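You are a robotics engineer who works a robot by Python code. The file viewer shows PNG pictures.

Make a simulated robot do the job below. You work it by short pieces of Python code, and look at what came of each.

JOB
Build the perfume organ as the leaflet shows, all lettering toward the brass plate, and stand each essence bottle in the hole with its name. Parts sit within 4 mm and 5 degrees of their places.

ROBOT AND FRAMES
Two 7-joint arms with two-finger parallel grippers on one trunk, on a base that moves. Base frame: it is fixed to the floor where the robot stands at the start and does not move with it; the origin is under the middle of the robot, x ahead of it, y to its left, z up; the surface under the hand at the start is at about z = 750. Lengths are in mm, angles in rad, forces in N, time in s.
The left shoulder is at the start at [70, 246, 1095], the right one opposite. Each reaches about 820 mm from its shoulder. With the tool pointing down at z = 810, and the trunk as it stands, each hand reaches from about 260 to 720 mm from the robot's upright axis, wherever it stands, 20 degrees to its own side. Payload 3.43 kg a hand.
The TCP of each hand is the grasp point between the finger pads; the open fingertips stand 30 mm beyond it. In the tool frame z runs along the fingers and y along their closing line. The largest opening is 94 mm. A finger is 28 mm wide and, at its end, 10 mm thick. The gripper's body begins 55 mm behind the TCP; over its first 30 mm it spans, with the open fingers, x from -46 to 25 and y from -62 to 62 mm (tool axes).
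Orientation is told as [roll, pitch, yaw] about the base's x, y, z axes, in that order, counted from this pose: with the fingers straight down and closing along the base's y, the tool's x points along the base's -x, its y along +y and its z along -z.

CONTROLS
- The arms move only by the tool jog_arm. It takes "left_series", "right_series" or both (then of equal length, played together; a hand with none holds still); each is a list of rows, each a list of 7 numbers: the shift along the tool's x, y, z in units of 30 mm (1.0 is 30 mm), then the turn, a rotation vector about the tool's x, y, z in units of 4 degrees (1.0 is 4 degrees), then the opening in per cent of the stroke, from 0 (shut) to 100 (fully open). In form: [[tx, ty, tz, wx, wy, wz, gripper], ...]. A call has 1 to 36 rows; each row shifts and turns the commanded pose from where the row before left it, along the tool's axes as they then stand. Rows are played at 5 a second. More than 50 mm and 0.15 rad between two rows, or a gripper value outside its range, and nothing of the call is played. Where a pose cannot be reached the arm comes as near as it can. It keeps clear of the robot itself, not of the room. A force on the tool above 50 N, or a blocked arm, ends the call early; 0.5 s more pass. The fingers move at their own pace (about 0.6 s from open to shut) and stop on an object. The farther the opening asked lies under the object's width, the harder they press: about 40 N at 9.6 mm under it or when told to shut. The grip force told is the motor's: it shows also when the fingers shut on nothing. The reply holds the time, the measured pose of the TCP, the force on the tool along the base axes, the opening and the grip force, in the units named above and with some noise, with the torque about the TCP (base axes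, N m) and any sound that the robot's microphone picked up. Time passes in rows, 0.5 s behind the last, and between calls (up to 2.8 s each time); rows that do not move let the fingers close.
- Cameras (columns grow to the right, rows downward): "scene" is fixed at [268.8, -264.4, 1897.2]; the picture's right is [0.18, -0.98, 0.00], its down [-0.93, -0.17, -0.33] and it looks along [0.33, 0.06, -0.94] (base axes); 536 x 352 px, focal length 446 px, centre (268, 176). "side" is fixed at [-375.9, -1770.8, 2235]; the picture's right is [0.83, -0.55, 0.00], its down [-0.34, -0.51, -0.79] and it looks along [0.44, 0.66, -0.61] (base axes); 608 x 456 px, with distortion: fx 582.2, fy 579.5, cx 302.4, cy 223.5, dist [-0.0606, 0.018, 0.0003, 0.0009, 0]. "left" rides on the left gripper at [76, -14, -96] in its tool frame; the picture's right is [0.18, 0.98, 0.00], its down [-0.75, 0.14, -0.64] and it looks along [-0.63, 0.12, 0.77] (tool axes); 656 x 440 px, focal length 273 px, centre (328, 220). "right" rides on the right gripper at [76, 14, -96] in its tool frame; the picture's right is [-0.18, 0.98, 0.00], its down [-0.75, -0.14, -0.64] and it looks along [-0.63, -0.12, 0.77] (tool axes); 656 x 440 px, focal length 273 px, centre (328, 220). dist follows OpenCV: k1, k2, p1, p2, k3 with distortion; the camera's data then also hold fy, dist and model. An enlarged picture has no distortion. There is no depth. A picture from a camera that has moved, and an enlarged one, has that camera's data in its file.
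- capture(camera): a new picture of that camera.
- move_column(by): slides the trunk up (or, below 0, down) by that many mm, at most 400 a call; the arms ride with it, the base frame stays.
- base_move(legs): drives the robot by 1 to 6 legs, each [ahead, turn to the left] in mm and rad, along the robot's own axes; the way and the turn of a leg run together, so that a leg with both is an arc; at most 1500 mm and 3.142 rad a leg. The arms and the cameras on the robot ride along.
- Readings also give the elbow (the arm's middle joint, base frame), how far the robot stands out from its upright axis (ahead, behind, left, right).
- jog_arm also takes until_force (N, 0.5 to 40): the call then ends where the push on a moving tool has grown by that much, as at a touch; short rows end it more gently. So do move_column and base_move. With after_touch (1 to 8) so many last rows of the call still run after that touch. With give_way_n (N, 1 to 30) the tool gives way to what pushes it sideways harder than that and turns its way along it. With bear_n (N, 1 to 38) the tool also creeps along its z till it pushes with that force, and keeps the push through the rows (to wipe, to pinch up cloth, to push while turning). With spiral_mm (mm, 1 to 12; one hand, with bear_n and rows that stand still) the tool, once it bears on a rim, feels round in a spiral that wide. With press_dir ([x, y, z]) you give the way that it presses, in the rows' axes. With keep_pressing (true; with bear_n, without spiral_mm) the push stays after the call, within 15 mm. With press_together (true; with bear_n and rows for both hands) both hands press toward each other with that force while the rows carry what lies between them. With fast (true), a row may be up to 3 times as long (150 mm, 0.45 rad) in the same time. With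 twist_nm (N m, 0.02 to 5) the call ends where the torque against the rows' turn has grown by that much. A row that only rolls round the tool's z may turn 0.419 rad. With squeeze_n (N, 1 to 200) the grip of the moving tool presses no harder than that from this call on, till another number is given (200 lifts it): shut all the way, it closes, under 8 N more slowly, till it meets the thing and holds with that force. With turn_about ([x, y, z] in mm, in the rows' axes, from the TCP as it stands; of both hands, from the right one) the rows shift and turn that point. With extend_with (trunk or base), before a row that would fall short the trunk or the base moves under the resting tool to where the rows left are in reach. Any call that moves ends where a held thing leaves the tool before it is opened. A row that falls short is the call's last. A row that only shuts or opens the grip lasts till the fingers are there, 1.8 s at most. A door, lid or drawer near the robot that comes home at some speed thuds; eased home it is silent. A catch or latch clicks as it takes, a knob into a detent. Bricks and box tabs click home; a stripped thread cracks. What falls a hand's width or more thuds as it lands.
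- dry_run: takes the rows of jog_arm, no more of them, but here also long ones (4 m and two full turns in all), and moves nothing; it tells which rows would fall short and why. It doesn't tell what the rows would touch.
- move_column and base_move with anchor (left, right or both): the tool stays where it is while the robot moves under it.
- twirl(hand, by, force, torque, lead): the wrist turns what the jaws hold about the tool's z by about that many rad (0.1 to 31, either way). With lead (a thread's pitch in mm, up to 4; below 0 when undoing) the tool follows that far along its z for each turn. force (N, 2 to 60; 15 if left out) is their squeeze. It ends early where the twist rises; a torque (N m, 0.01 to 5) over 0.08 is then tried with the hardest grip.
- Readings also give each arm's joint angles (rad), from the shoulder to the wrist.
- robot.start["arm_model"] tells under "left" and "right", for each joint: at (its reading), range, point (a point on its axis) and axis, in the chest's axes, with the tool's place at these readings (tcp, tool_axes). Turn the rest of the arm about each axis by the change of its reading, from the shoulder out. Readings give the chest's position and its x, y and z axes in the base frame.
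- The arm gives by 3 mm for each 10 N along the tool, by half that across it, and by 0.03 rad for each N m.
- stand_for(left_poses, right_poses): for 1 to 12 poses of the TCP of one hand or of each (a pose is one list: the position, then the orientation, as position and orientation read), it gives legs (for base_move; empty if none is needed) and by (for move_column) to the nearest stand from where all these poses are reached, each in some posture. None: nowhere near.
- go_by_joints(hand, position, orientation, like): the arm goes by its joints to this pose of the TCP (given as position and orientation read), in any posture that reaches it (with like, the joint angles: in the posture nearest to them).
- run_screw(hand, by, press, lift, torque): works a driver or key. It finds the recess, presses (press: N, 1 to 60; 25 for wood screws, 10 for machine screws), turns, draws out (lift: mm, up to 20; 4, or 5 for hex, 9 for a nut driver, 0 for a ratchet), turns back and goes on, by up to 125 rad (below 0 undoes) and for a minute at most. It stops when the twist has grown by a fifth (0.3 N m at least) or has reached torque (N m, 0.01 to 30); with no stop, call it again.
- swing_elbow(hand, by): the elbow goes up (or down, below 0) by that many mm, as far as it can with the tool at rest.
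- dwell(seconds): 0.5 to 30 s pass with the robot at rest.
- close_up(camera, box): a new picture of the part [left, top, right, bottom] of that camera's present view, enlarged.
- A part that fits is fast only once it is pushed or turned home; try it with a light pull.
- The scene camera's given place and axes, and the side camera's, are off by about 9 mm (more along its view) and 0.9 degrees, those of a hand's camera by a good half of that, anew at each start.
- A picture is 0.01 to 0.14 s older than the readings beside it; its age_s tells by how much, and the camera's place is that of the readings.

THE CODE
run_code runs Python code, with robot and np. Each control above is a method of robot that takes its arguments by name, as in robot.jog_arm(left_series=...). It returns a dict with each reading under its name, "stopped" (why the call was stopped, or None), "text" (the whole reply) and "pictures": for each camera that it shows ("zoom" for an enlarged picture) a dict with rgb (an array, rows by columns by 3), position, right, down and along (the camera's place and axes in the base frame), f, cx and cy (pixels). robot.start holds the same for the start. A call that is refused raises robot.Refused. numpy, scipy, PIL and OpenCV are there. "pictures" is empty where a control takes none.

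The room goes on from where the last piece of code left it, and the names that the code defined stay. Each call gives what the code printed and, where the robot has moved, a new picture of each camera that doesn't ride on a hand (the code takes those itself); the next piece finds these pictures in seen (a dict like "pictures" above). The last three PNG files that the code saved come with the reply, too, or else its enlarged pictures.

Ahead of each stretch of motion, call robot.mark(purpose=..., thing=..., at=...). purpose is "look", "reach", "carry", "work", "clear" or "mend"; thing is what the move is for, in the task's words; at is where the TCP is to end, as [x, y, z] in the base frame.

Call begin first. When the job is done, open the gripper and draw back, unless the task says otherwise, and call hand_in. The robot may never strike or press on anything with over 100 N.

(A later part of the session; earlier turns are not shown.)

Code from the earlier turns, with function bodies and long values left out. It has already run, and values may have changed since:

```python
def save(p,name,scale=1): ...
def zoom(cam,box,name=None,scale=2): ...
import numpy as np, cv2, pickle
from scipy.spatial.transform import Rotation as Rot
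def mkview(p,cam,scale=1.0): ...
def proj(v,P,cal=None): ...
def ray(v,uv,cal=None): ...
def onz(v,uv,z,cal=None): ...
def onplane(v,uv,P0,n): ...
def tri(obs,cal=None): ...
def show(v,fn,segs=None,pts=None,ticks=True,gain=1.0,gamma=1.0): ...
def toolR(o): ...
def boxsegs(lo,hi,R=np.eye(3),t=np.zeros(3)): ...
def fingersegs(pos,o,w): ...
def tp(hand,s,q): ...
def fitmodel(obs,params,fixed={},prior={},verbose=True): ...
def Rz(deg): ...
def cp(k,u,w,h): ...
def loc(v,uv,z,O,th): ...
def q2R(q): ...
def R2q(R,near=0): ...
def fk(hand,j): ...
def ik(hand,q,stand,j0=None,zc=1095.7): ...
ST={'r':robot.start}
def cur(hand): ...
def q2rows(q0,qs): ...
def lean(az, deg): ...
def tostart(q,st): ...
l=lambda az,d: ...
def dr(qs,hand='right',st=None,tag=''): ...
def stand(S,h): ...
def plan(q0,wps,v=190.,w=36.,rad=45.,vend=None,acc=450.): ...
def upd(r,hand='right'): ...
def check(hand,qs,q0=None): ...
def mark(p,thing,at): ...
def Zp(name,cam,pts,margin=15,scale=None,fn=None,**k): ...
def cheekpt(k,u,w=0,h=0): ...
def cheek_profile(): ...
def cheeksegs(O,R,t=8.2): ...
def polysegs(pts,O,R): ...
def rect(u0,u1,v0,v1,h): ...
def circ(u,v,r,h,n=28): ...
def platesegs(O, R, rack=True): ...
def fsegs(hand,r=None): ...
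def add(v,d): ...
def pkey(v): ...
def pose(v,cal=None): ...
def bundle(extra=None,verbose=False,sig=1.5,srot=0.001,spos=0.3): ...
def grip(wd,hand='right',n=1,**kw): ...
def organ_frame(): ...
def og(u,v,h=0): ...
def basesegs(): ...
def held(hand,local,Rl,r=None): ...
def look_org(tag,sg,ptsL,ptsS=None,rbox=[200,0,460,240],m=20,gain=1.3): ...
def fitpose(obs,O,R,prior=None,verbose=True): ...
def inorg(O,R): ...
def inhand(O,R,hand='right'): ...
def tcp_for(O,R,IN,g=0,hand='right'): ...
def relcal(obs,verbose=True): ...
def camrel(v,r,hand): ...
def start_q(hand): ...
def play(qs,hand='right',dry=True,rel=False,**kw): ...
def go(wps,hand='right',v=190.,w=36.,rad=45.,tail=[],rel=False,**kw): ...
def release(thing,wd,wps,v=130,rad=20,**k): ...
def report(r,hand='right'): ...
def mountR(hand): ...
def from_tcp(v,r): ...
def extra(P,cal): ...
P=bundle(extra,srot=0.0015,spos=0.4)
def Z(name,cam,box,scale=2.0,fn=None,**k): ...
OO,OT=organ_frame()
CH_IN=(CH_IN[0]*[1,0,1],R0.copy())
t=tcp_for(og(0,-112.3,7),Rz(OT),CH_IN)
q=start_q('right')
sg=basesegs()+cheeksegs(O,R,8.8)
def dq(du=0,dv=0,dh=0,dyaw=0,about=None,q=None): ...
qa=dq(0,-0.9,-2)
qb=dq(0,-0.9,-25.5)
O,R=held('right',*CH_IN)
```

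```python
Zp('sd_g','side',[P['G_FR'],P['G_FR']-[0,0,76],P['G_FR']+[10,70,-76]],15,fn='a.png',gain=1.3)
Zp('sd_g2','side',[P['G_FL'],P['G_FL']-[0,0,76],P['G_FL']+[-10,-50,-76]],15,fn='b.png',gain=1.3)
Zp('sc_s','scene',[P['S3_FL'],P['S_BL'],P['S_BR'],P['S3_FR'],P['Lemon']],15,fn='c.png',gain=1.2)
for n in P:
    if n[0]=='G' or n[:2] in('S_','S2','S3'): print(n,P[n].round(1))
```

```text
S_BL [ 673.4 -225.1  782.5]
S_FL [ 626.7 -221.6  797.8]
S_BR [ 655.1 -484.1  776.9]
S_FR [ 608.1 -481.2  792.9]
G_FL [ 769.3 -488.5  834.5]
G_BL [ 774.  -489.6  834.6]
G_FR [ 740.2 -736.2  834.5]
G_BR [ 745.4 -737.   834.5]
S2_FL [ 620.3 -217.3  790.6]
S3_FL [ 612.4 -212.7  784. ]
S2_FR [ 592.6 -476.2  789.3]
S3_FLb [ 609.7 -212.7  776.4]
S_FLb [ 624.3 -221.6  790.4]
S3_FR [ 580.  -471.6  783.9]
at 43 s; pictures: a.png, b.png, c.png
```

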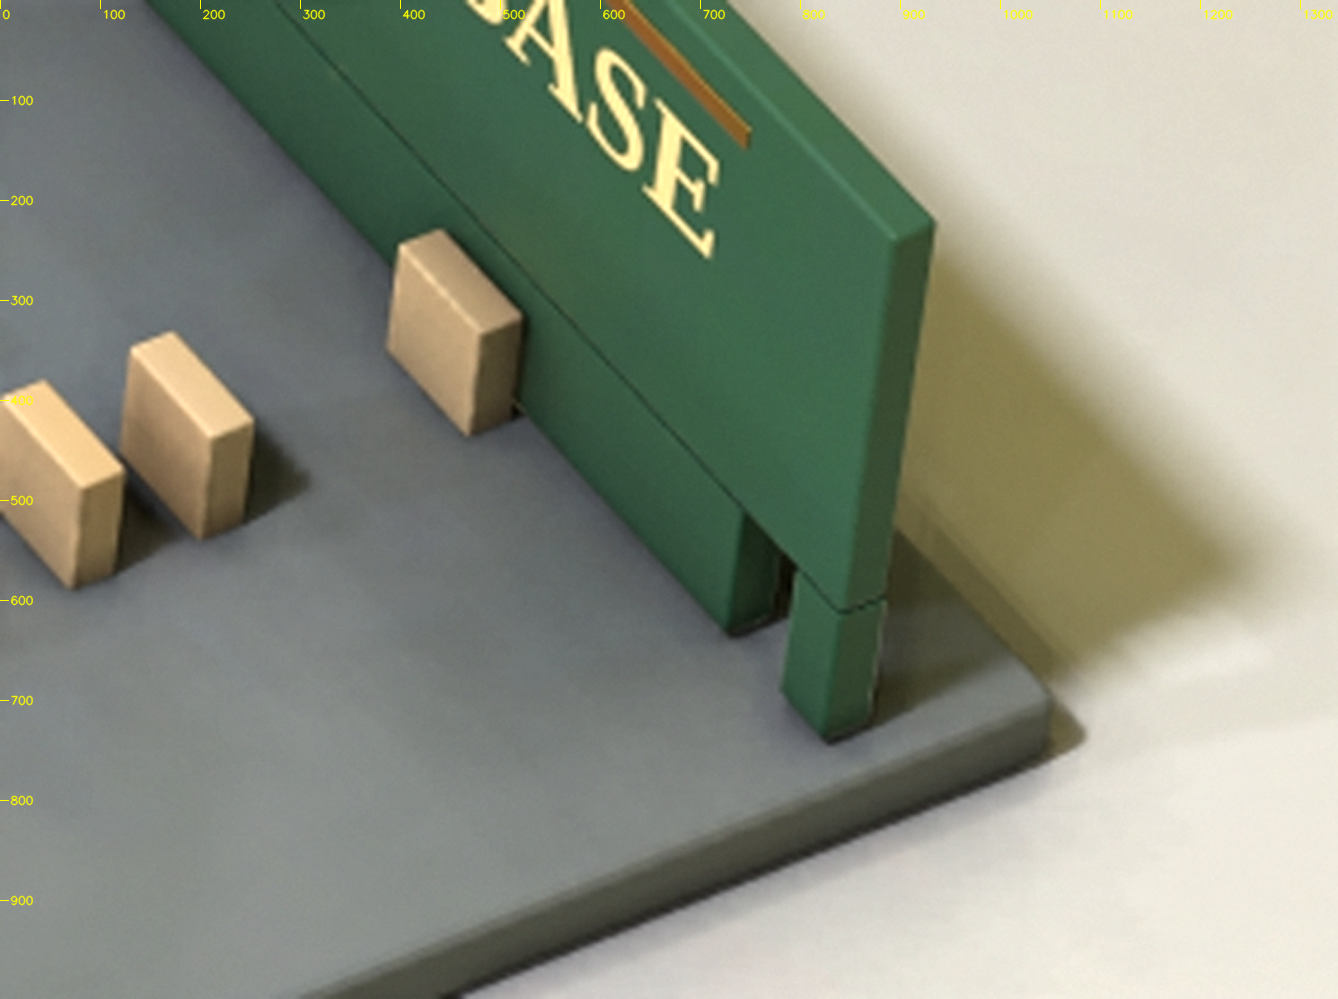

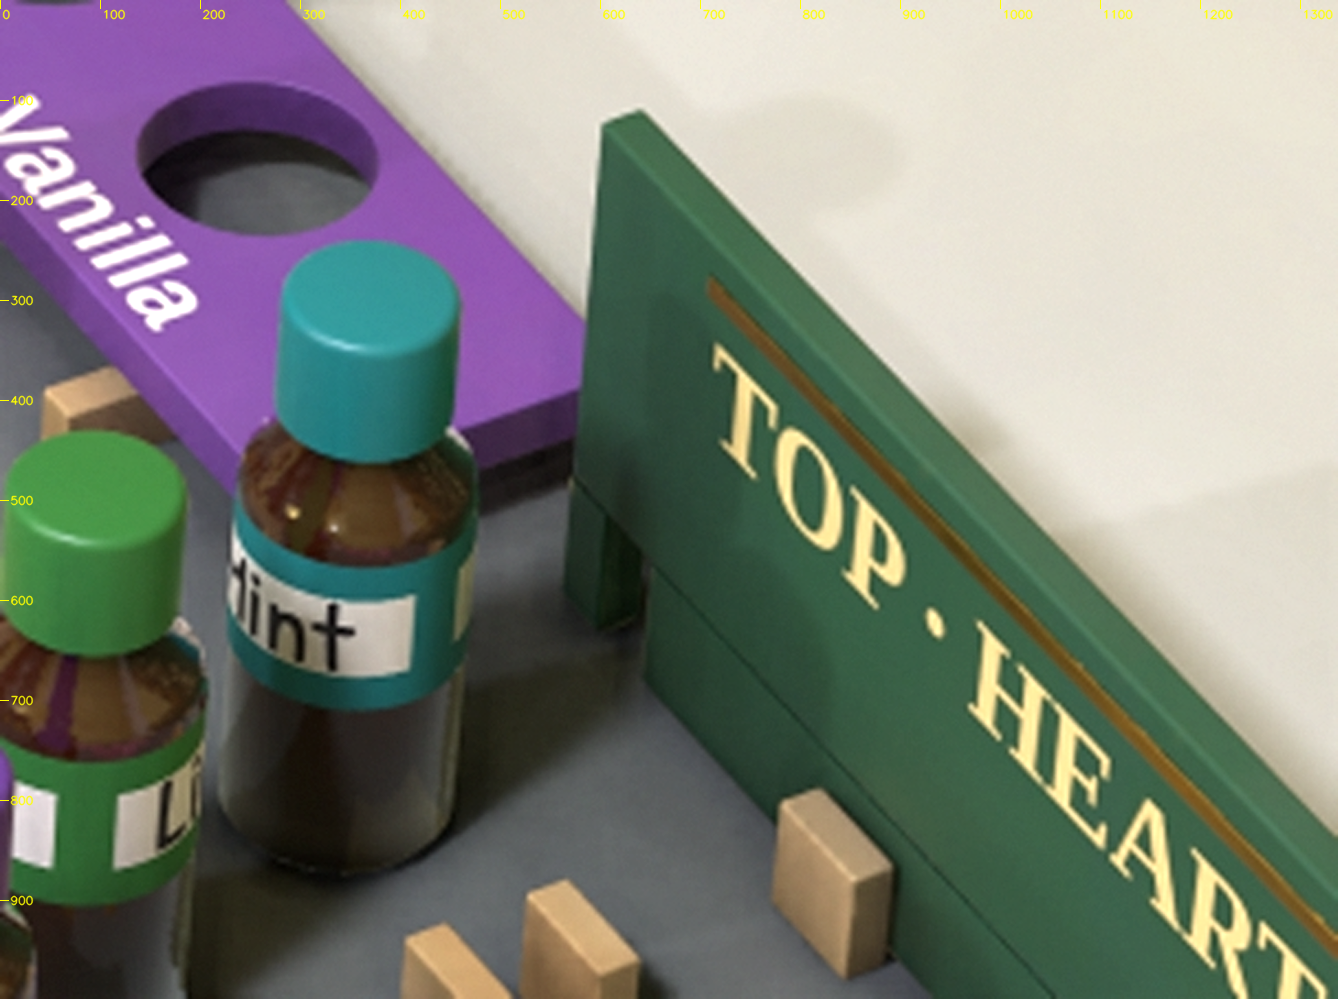

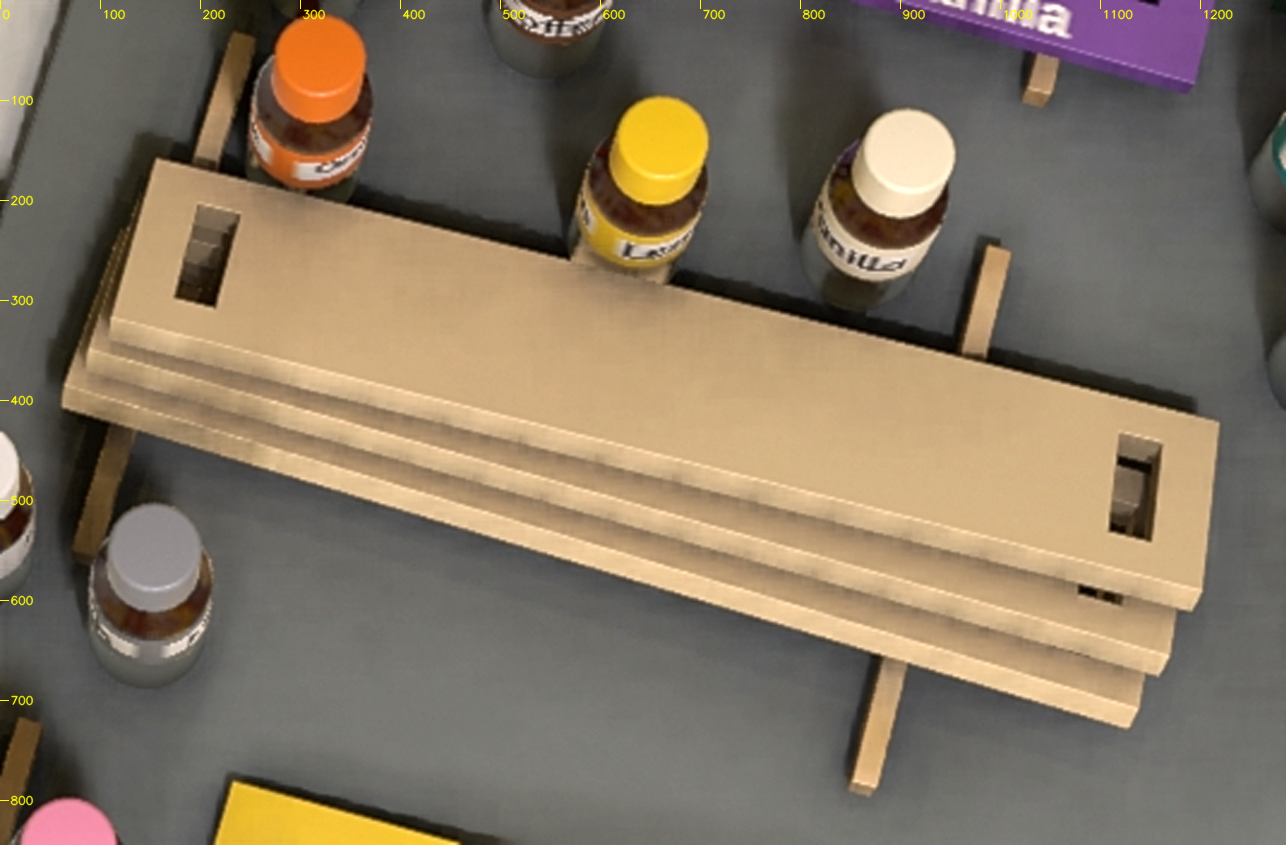

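```python
def bp(su,v,h): return lambda m: np.array([m.x,m.y,m.z])+Rz(m.th)@Rot.from_euler('y',m.ln,degrees=True).as_matrix()@np.array([su*m.t/2,eval(v,vars(m).copy()),eval(h,vars(m).copy())])
T='''sd_g - -L/2 0 893 238;sd_g + -L/2 0 936 221;sd_g - -L/2 -hn 842 613;sd_g + -L/2 -hn 887 597;sd_g - -L/2 -H 828 744;sd_g - -n2 -hn 797 568;sd_g - -n1 -hn 745 510;sd_g2 - L/2 0 602 124;sd_g2 + L/2 0 641 109;sd_g2 - L/2 -hn 574 477;sd_g2 - n2 -hn 606 514;sd_g2 - n1 -hn 651 566;sc_m2 - L/2 0 297 100;sc_m2 + L/2 0 300 85;sc_m2 - -L/2 0 1187 341;sc_m2 + -L/2 0 1190 326;r_m3 - L/2 0 325 774;r_m3 + L/2 0 323 785;sc_m2 - -L/2 -H 1074 426'''
ob=[]
for l_ in T.split(';'):
    v,su,vv,h,a_,b_=l_.split();ob.append((v,np.array([float(a_),float(b_)]),bp(1 if su=='+' else -1,vv,h)))
BD=fitmodel(ob,dict(x=757,y=-613,z=834.5,th=-6.6,ln=0,t=5.5,L=249,hn=56,H=76,n1=108,n2=117))
def boardsegs(O,R):
    L=BD.L/2;pr=[(-L,0),(L,0),(L,-BD.H),(BD.n2,-BD.H),(BD.n2,-BD.hn),(BD.n1,-BD.hn),(BD.n1,-BD.H),(-BD.n1,-BD.H),(-BD.n1,-BD.hn),(-BD.n2,-BD.hn),(-BD.n2,-BD.H),(-L,-BD.H)]
    return sum([polysegs([(u,v,h) for v,h in pr],O,R) for u in(-BD.t/2,BD.t/2)],[])
BO=np.array([BD.x,BD.y,BD.z]);BR=Rz(BD.th)
gb=BO+BR@[0,25,7.5];qg=np.array([*gb,BD.th+90,*lean(BD.th+90,10),24.])
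q=start_q('right')
w0=np.array([q[0]+3,q[1]-15,965,q[3]+3,0,0,30.])
pre=qg+[0,0,45,0,0,0,4]
wps=[[740,-200,975,30,0,0,30],[pre[0],pre[1],950,*pre[3:]],pre]
qs=plan(q,[[q[0],q[1],935,q[3],0,0,28],w0]+wps+[qg],v=200,rad=[20,20,150,30,10,0]);print(len(qs),check('right',qs))
```

```text
{'x': (757.28, 0.22), 'y': (-613.05, 0.15), 'z': (834.4, 0.29), 'th': (-6.61, 0.06), 'ln': (-0.14, 0.3), 't': (5.26, 0.3), 'L': (249.89, 0.27), 'hn': (54.9, 0.34), 'H': (74.44, 0.53), 'n1': (107.33, 0.34), 'n2': (117.43, 0.36)}
res mm [0.3 0.1 0.1 0.6 0.6 0.3 0.1 0.1 0.1 0.2 0.2 0.3 0.3 0.4 0.7 0.5 1.  0.8
 0.2]
23 every row is in reach
at 43 s; pictures: scene, side
```

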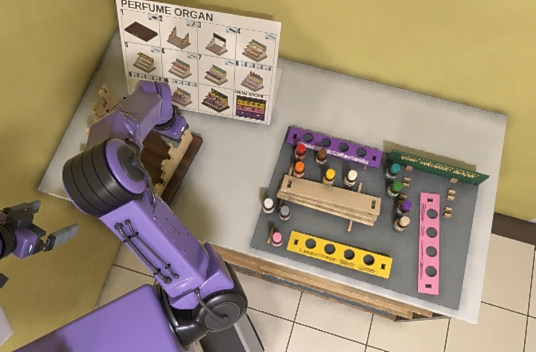

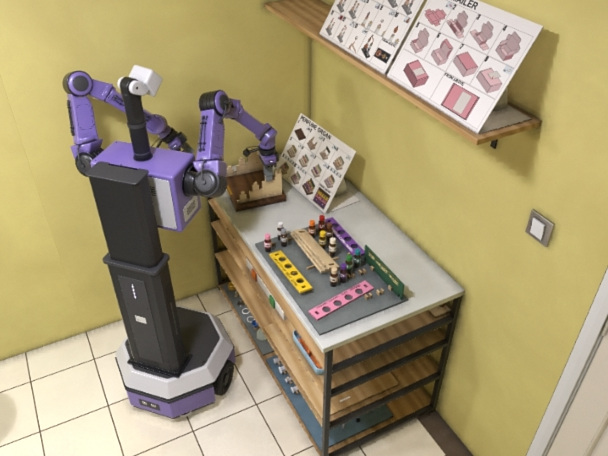

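```python
release('second side cheek',24,[[q[0],q[1],935,q[3],0,0,28],w0])
mark('reach','back board',qg)
go(wps,v=[220,220,120],w=40,rad=[150,30,0])
sg=boardsegs(BO,BR)
Z('r15','right',[200,0,460,240],2.0,'a.png',segs=sg,gain=1.3)
Zp('sd_15','side',[BO,cur('right')[:3],BO-[0,0,40]],45,fn='b.png',segs=sg+fsegs('right'))
OC=lambda: cheeksegs(og(0,112.3,-16.3),Rz(OT),8.8)+cheeksegs(og(0,-112.3,-16.3),Rz(OT),8.8)
Zp('l15','left',[og(0,130),og(0,-130),og(204,130,130),og(204,-130,130)],10,fn='c.png',segs=OC(),gain=1.2);
```

```text
t=46.3 q=[683.5, 49.6, 965.3, -11.0, -0.04, -0.22, 29.9] F=[0.1, -0.8, -0.5] mean=None T=[0.03, -0.04, 0.03] gf=0.0 j=[2.69, -0.18, -0.3, 1.87, 0.64, -1.05, 0.71] el=[412.6, -25.2, 1341.4] stop=
   err [-1.08  0.35  0.3  -0.15 -0.04 -0.22]
t=50.5 q=[759.8, -587.3, 890.8, 83.48, -9.91, 1.07, 27.9] F=[0.0, -0.4, -0.6] mean=None T=[0.01, -0.03, -0.01] gf=0.0 j=[2.61, 1.12, -1.17, 0.79, 0.38, -1.26, -1.84] el=[534.6, -329.8, 1178.4] stop=
   err [-0.36  0.92  3.9   0.09  0.02 -0.08]
at 50 s; pictures: scene, side, a.png, b.png, c.png
```

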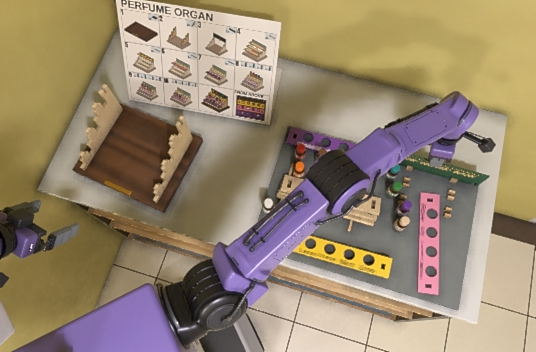

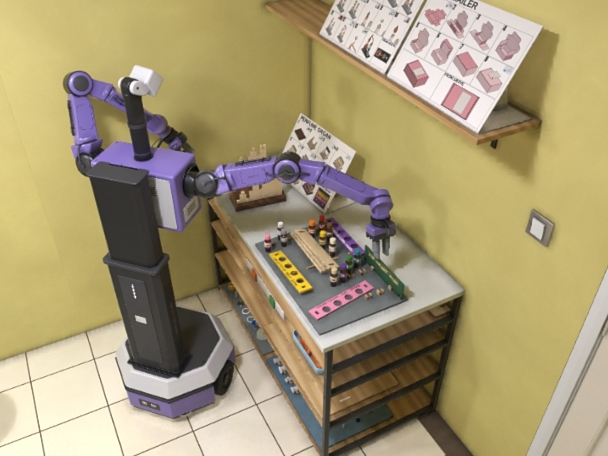

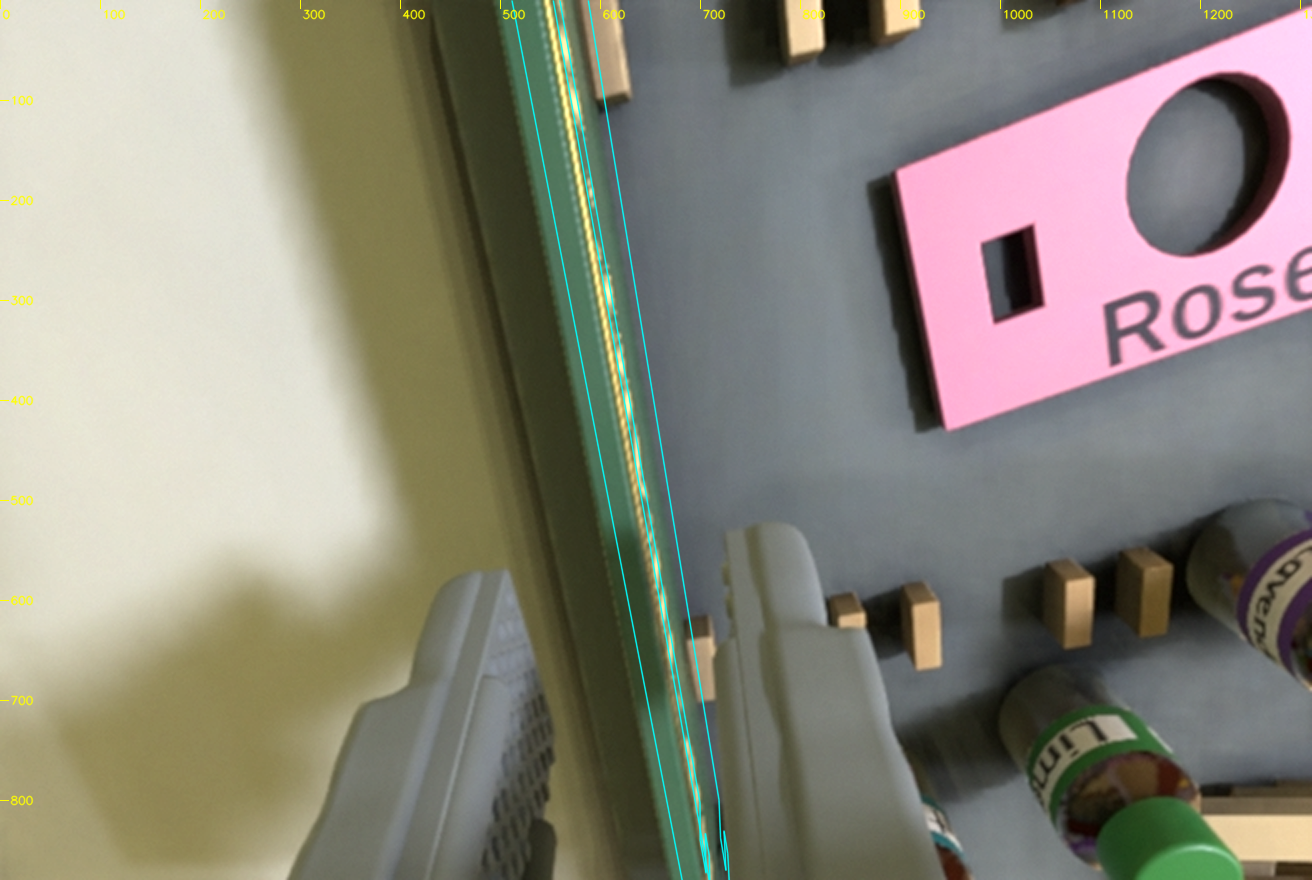

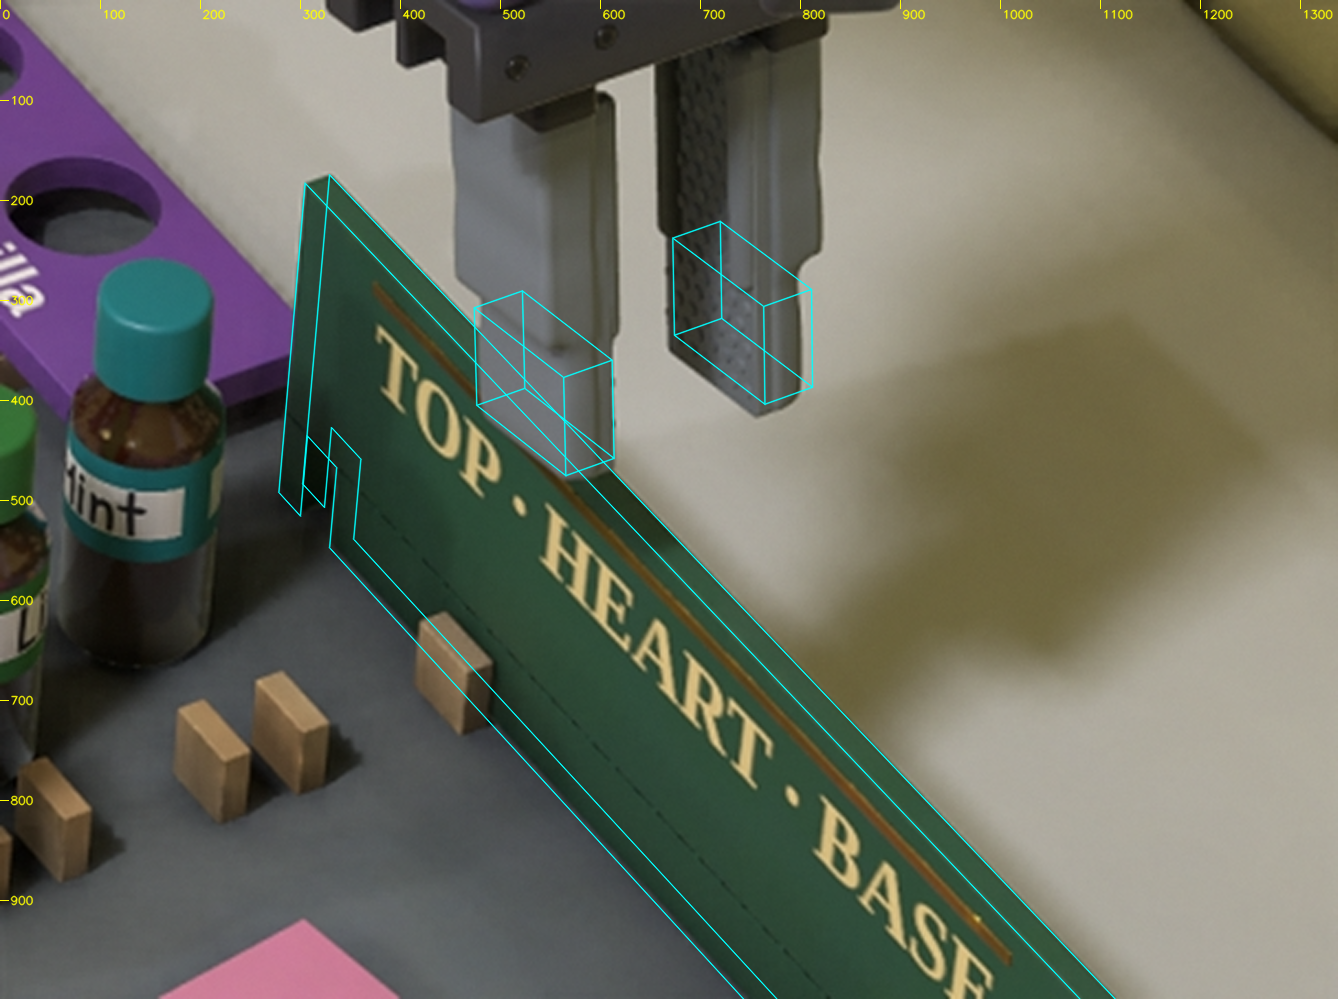

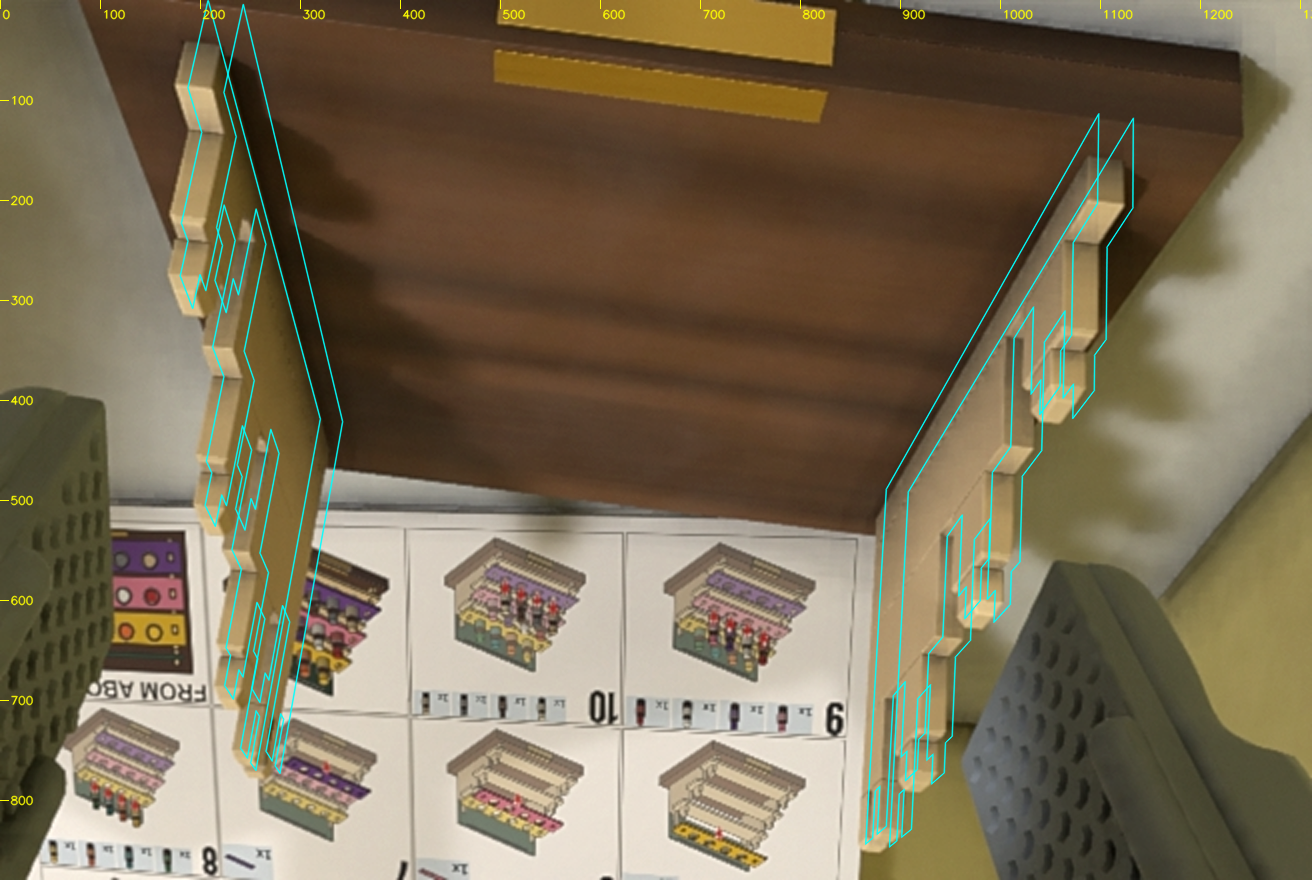

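```python
q=qg.copy();q[:3]+=BR@[1.5,0,-1.5];q[6]=20
go([q+[0,0,20,0,0,0,2],q],v=90,rad=10)
r=grip(0)
BD_IN=inhand(BO,BR);print(BD_IN[0],np.degrees(Rot.from_matrix(BD_IN[1]@(q2R(qg).T@BR).T).as_rotvec()))
Rin=q2R(qg).T@BR; BD_IN=(BD_IN[0]*[1,0,1],Rin)
sg=boardsegs(*held('right',*BD_IN))
Z('r16','right',[200,0,460,240],2.0,'a.png',segs=sg,gain=1.3)
Zp('sd_16','side',[BO+BR@[0,125,0],BO+BR@[0,-125,-75]],15,fn='b.png',segs=sg+fsegs('right'));
```

```text
t=51.7 q=[759.6, -589.8, 841.1, 83.52, -9.94, 1.36, 19.5] F=[-0.6, -0.3, -0.4] mean=None T=[0.01, 0.02, 0.03] gf=0.1 j=[2.47, 1.23, -1.0, 0.71, 0.31, -1.21, -1.83] el=[535.3, -337.1, 1143.0] stop=
   err [-2.05 -1.41  0.7   0.12 -0.    0.21]
t=52.2 q=[761.2, -589.6, 841.8, 83.44, -9.76, 0.89, 5.3] F=[-1.1, -0.4, 0.9] mean=[-0.48, 0.28, 0.59] T=[0.19, 0.01, 0.02] gf=39.9 j=[2.49, 1.22, -1.02, 0.72, 0.31, -1.2, -1.84] el=[539.2, -335.9, 1148.1] stop=
[22.14432423  1.25269584 11.32645312] [-0.23419914  0.20247893  0.0283406 ]
at 52 s; pictures: scene, side, a.png, b.png
```

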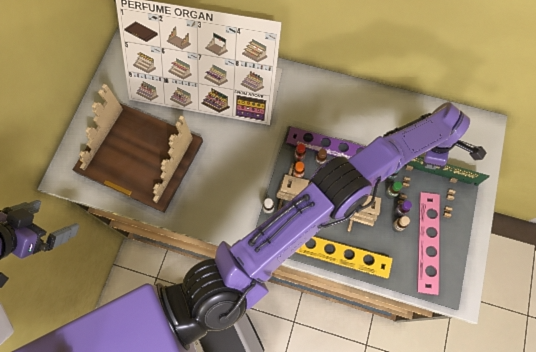

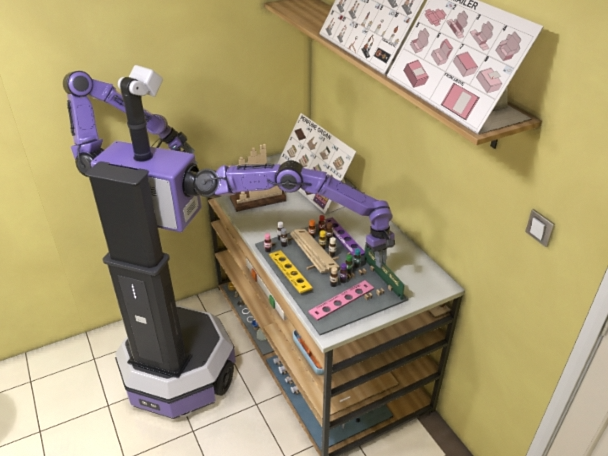

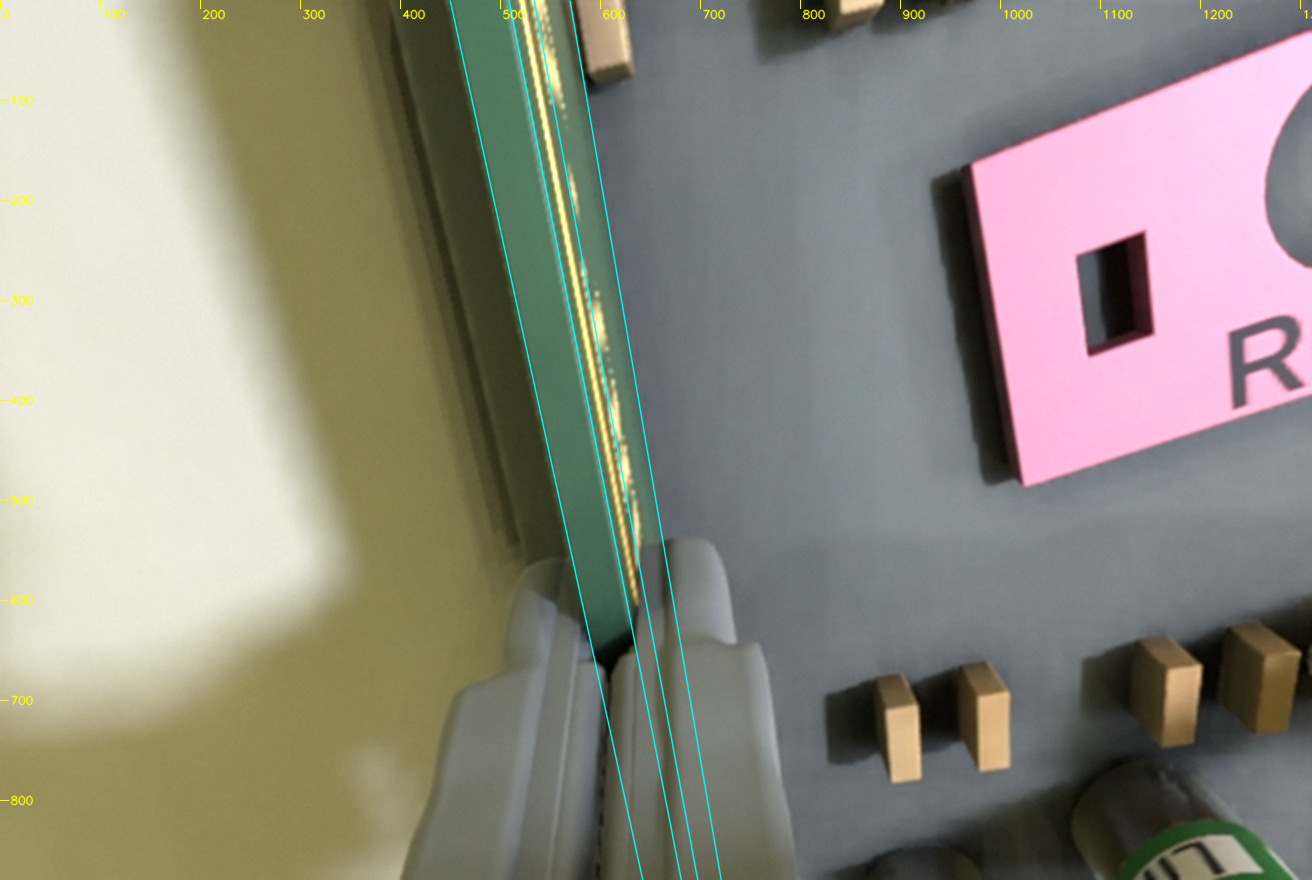

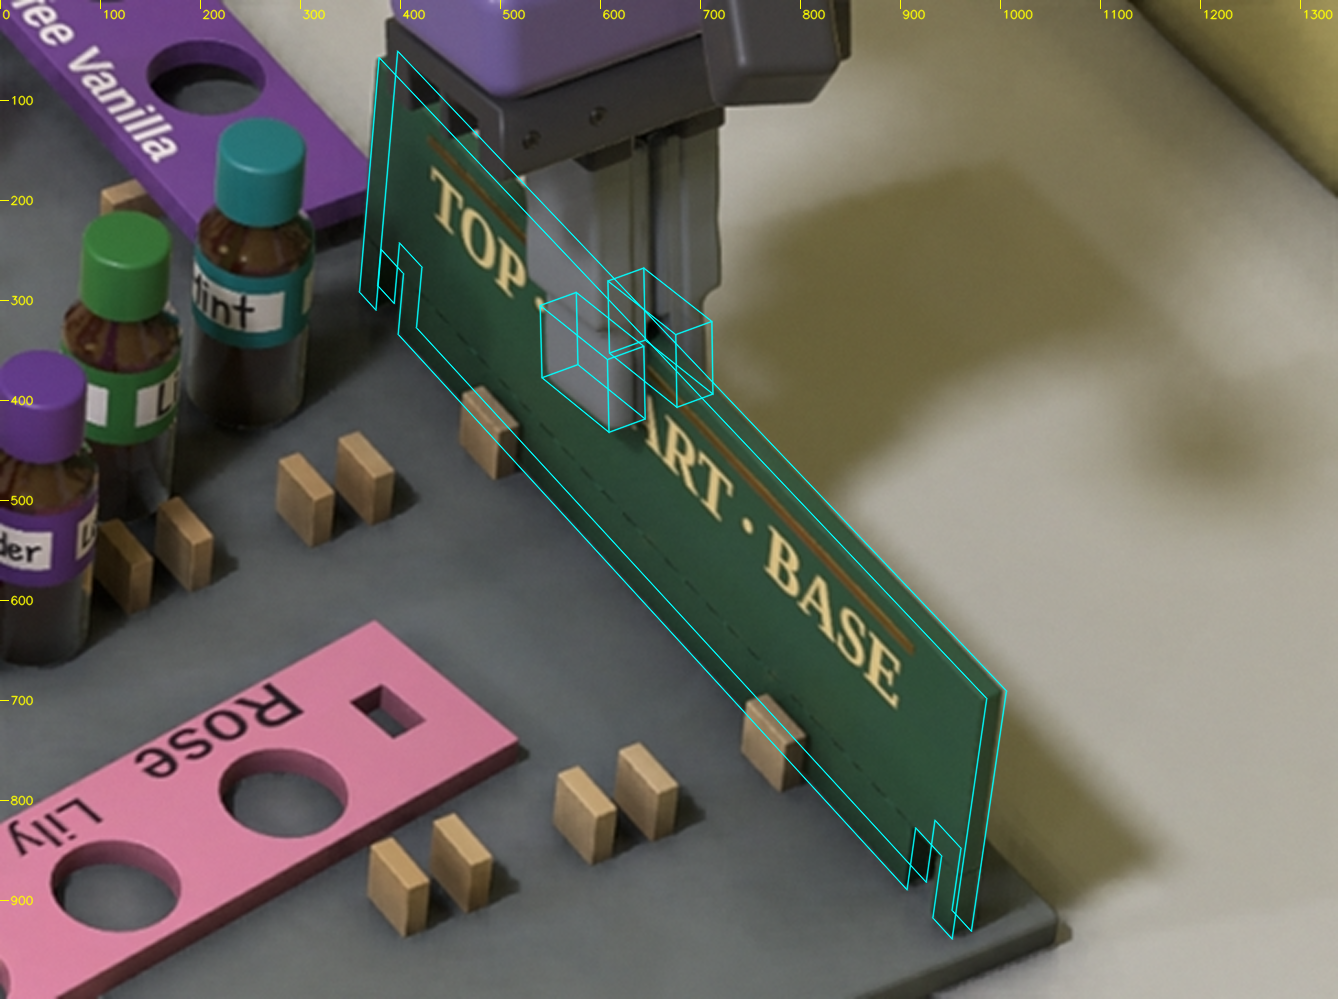

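```python
q=start_q('right')
t=tcp_for(og(191.0,0,213),Rz(OT),BD_IN);print(t)
mark('carry','back board',t-[0,0,44,0,0,0,0])
wps=[q+[0,0,30,0,0,0,0],q+[0,5,110,0,0,0,0],[765,-250,1015,80,*lean(80,10),0],t+[0,-20,22,0,0,0,0],t]
go(wps,v=[70,160,210,210,70],rad=[10,50,100,18,0])
O,R=held('right',*BD_IN);print(inorg(O,R))
sg=boardsegs(O,R)+OC()
Zp('l17','left',[og(191,125,120),og(191,-125,120),og(191,0,170)],12,fn='a.png',gain=1.2,segs=sg)
Zp('sd_17','side',[og(191,112,110),og(191,-112,110),og(191,112,210),og(150,-112,110)],12,fn='b.png',gain=1.2,segs=sg)
Zp('sc_17','scene',[og(191,125,120),og(191,-125,120),og(191,125,210)],25,fn='c.png',gain=1.2,segs=sg);
```

```text
[756.55597139 186.848369   995.72646433  76.15213105  -9.70934653
   2.39344729   0.        ]
t=58.0 q=[754.1, 189.0, 994.7, 76.03, -9.9, 2.46, 5.3] F=[0.1, 0.2, -1.2] mean=None T=[0.04, 0.0, -0.02] gf=40.9 j=[2.19, -0.22, -0.34, 0.92, 0.82, -1.75, -0.24] el=[483.0, 46.6, 1236.1] stop=
   err [-2.46  2.15 -1.03 -0.12 -0.19  0.07]
(array([188.05,   1.48, 212.06]), array([-0.2 ,  0.  , -0.12]))
at 58 s; pictures: scene, side, a.png, b.png, c.png
```

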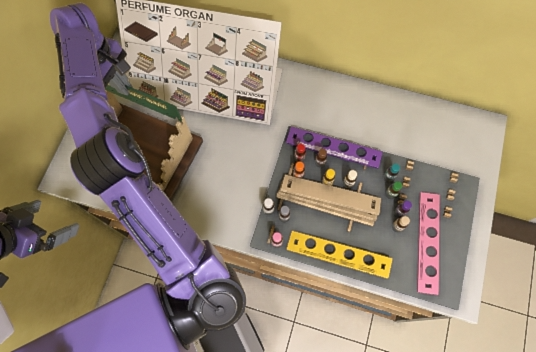

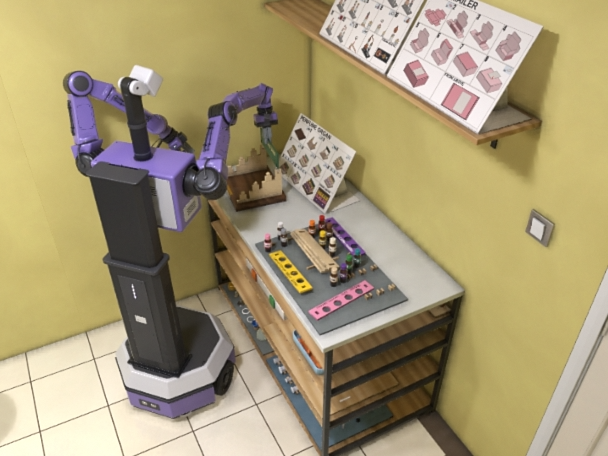

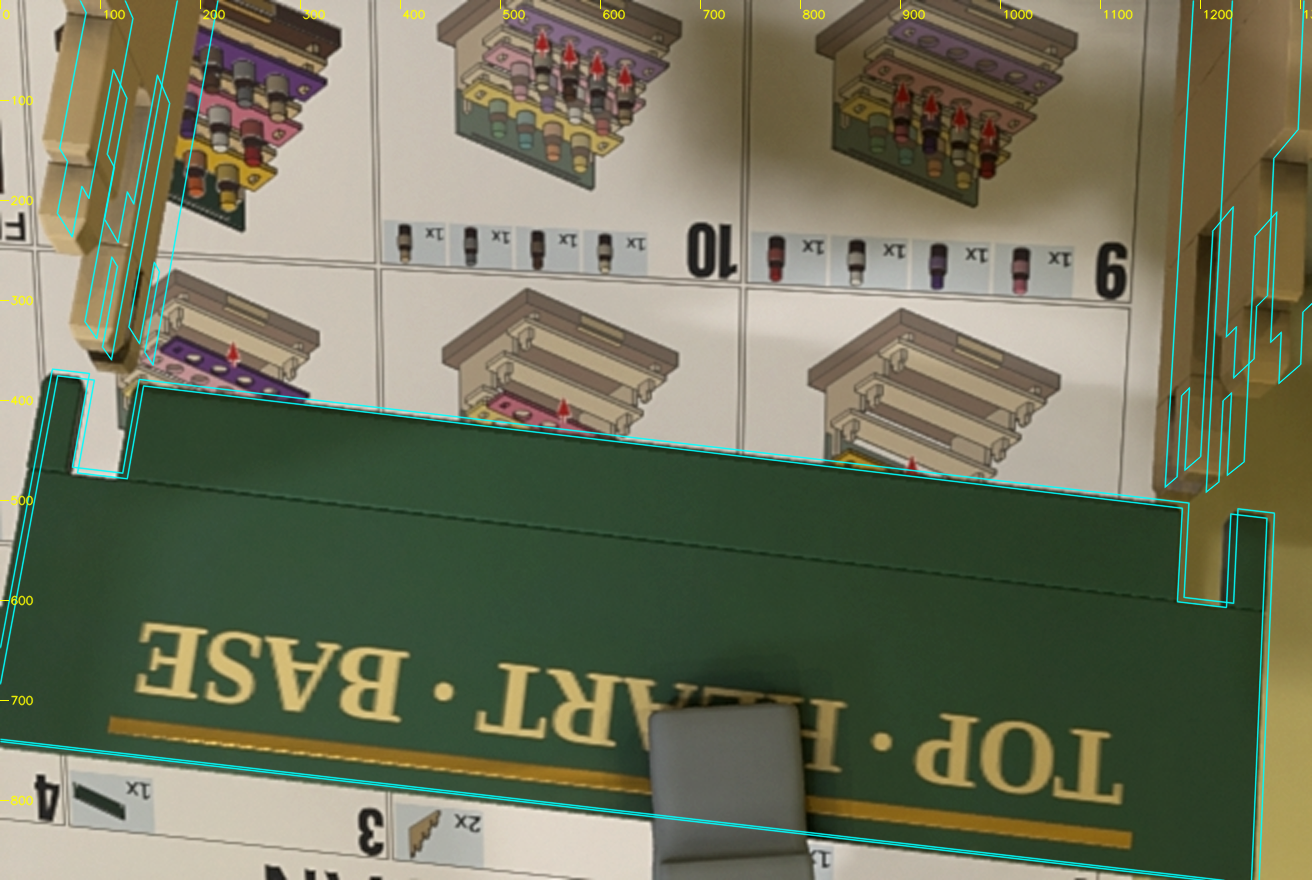

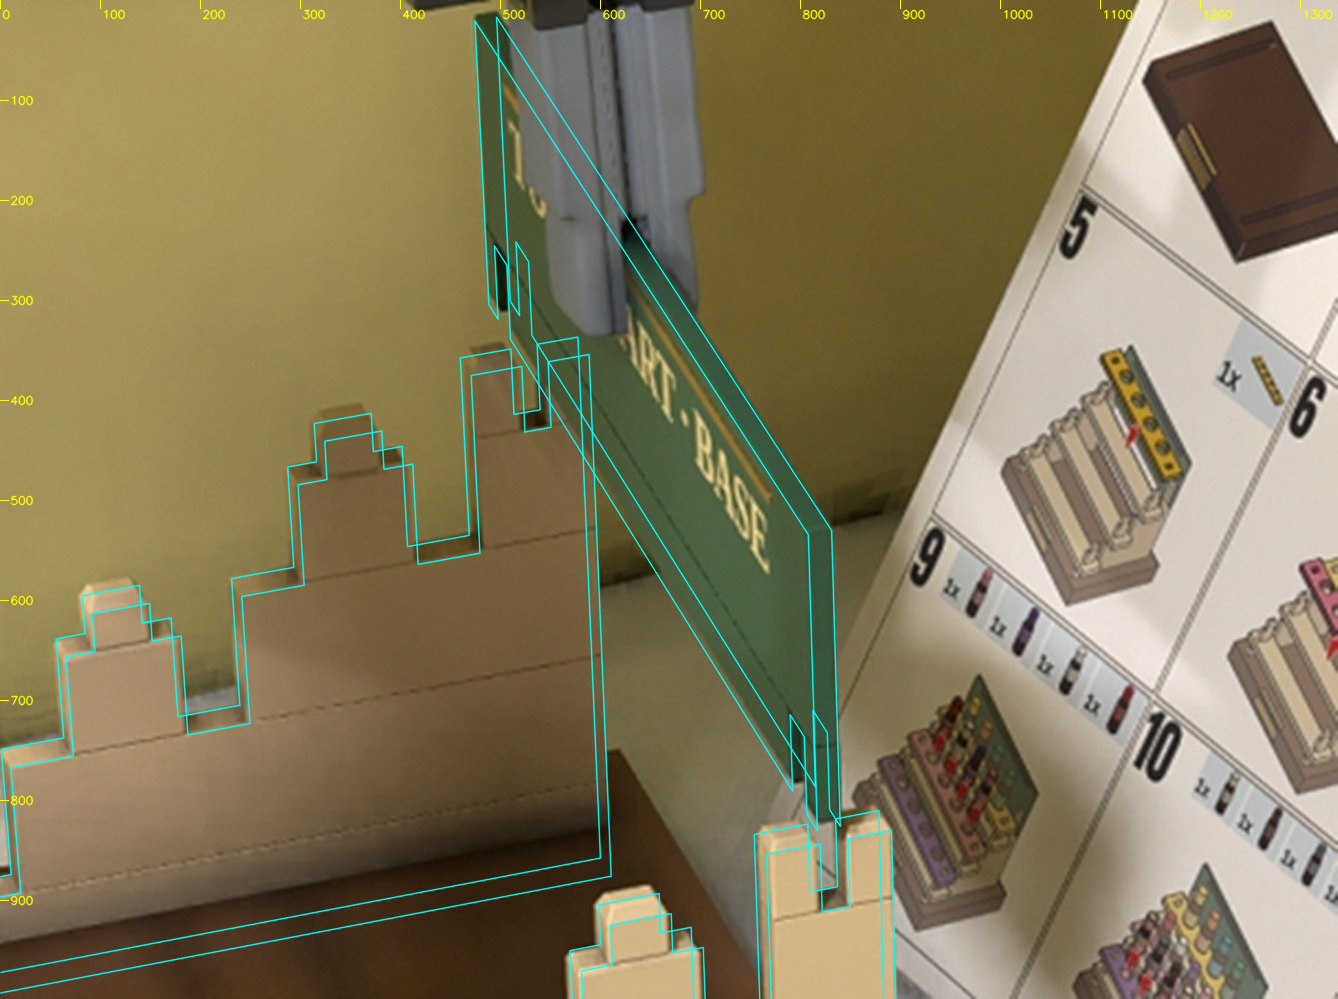

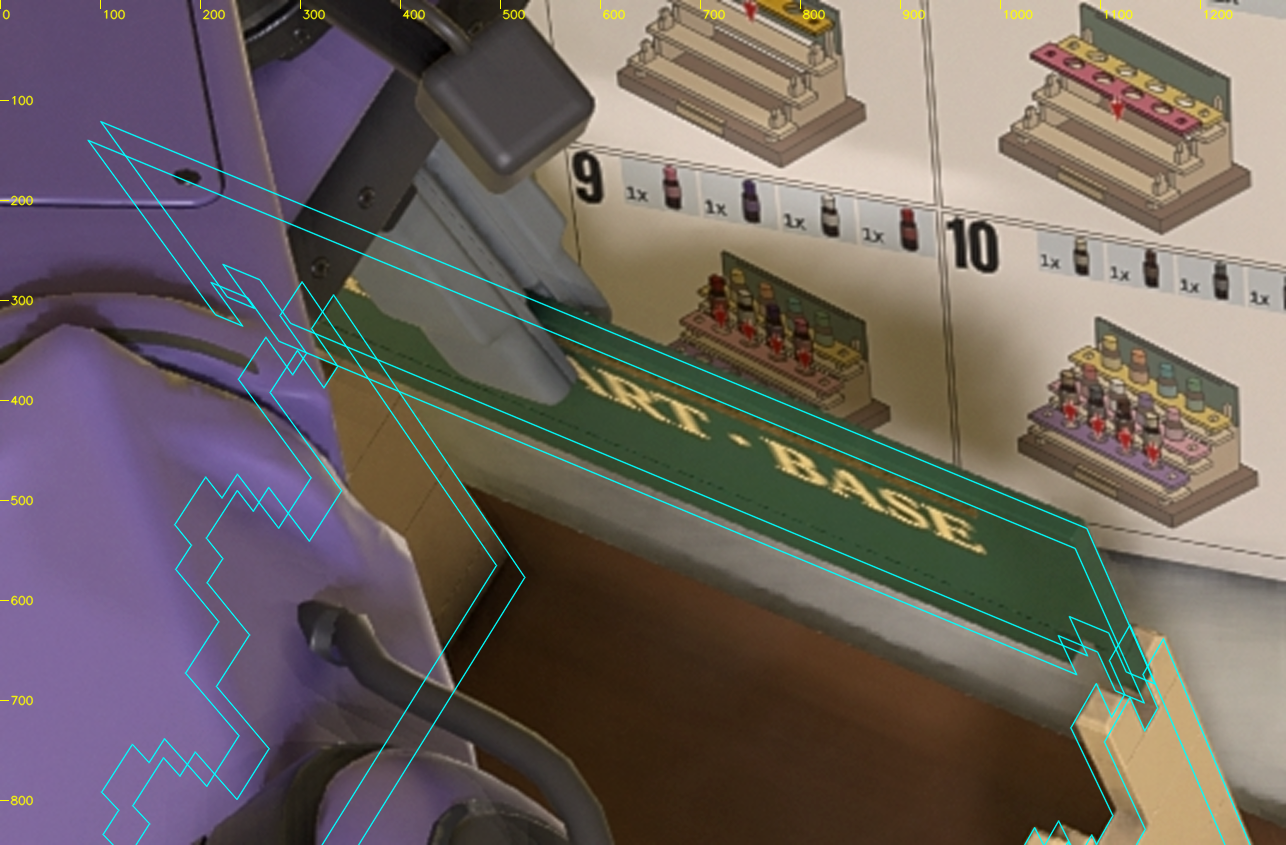

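```python
Zp('l18a','left',[og(191,-112,110),og(191,-112,160)],12,fn='a.png',gain=1.4,gamma=0.85)
Zp('l18b','left',[og(191,112,110),og(191,112,160)],12,fn='b.png',gain=1.4,gamma=0.85)
Zp('sc_18','scene',[og(191,-112,110),og(191,-125,210)],25,fn='c.png',gain=1.4,gamma=0.85);
```

```text
at 58 s; pictures: a.png, b.png, c.png
```

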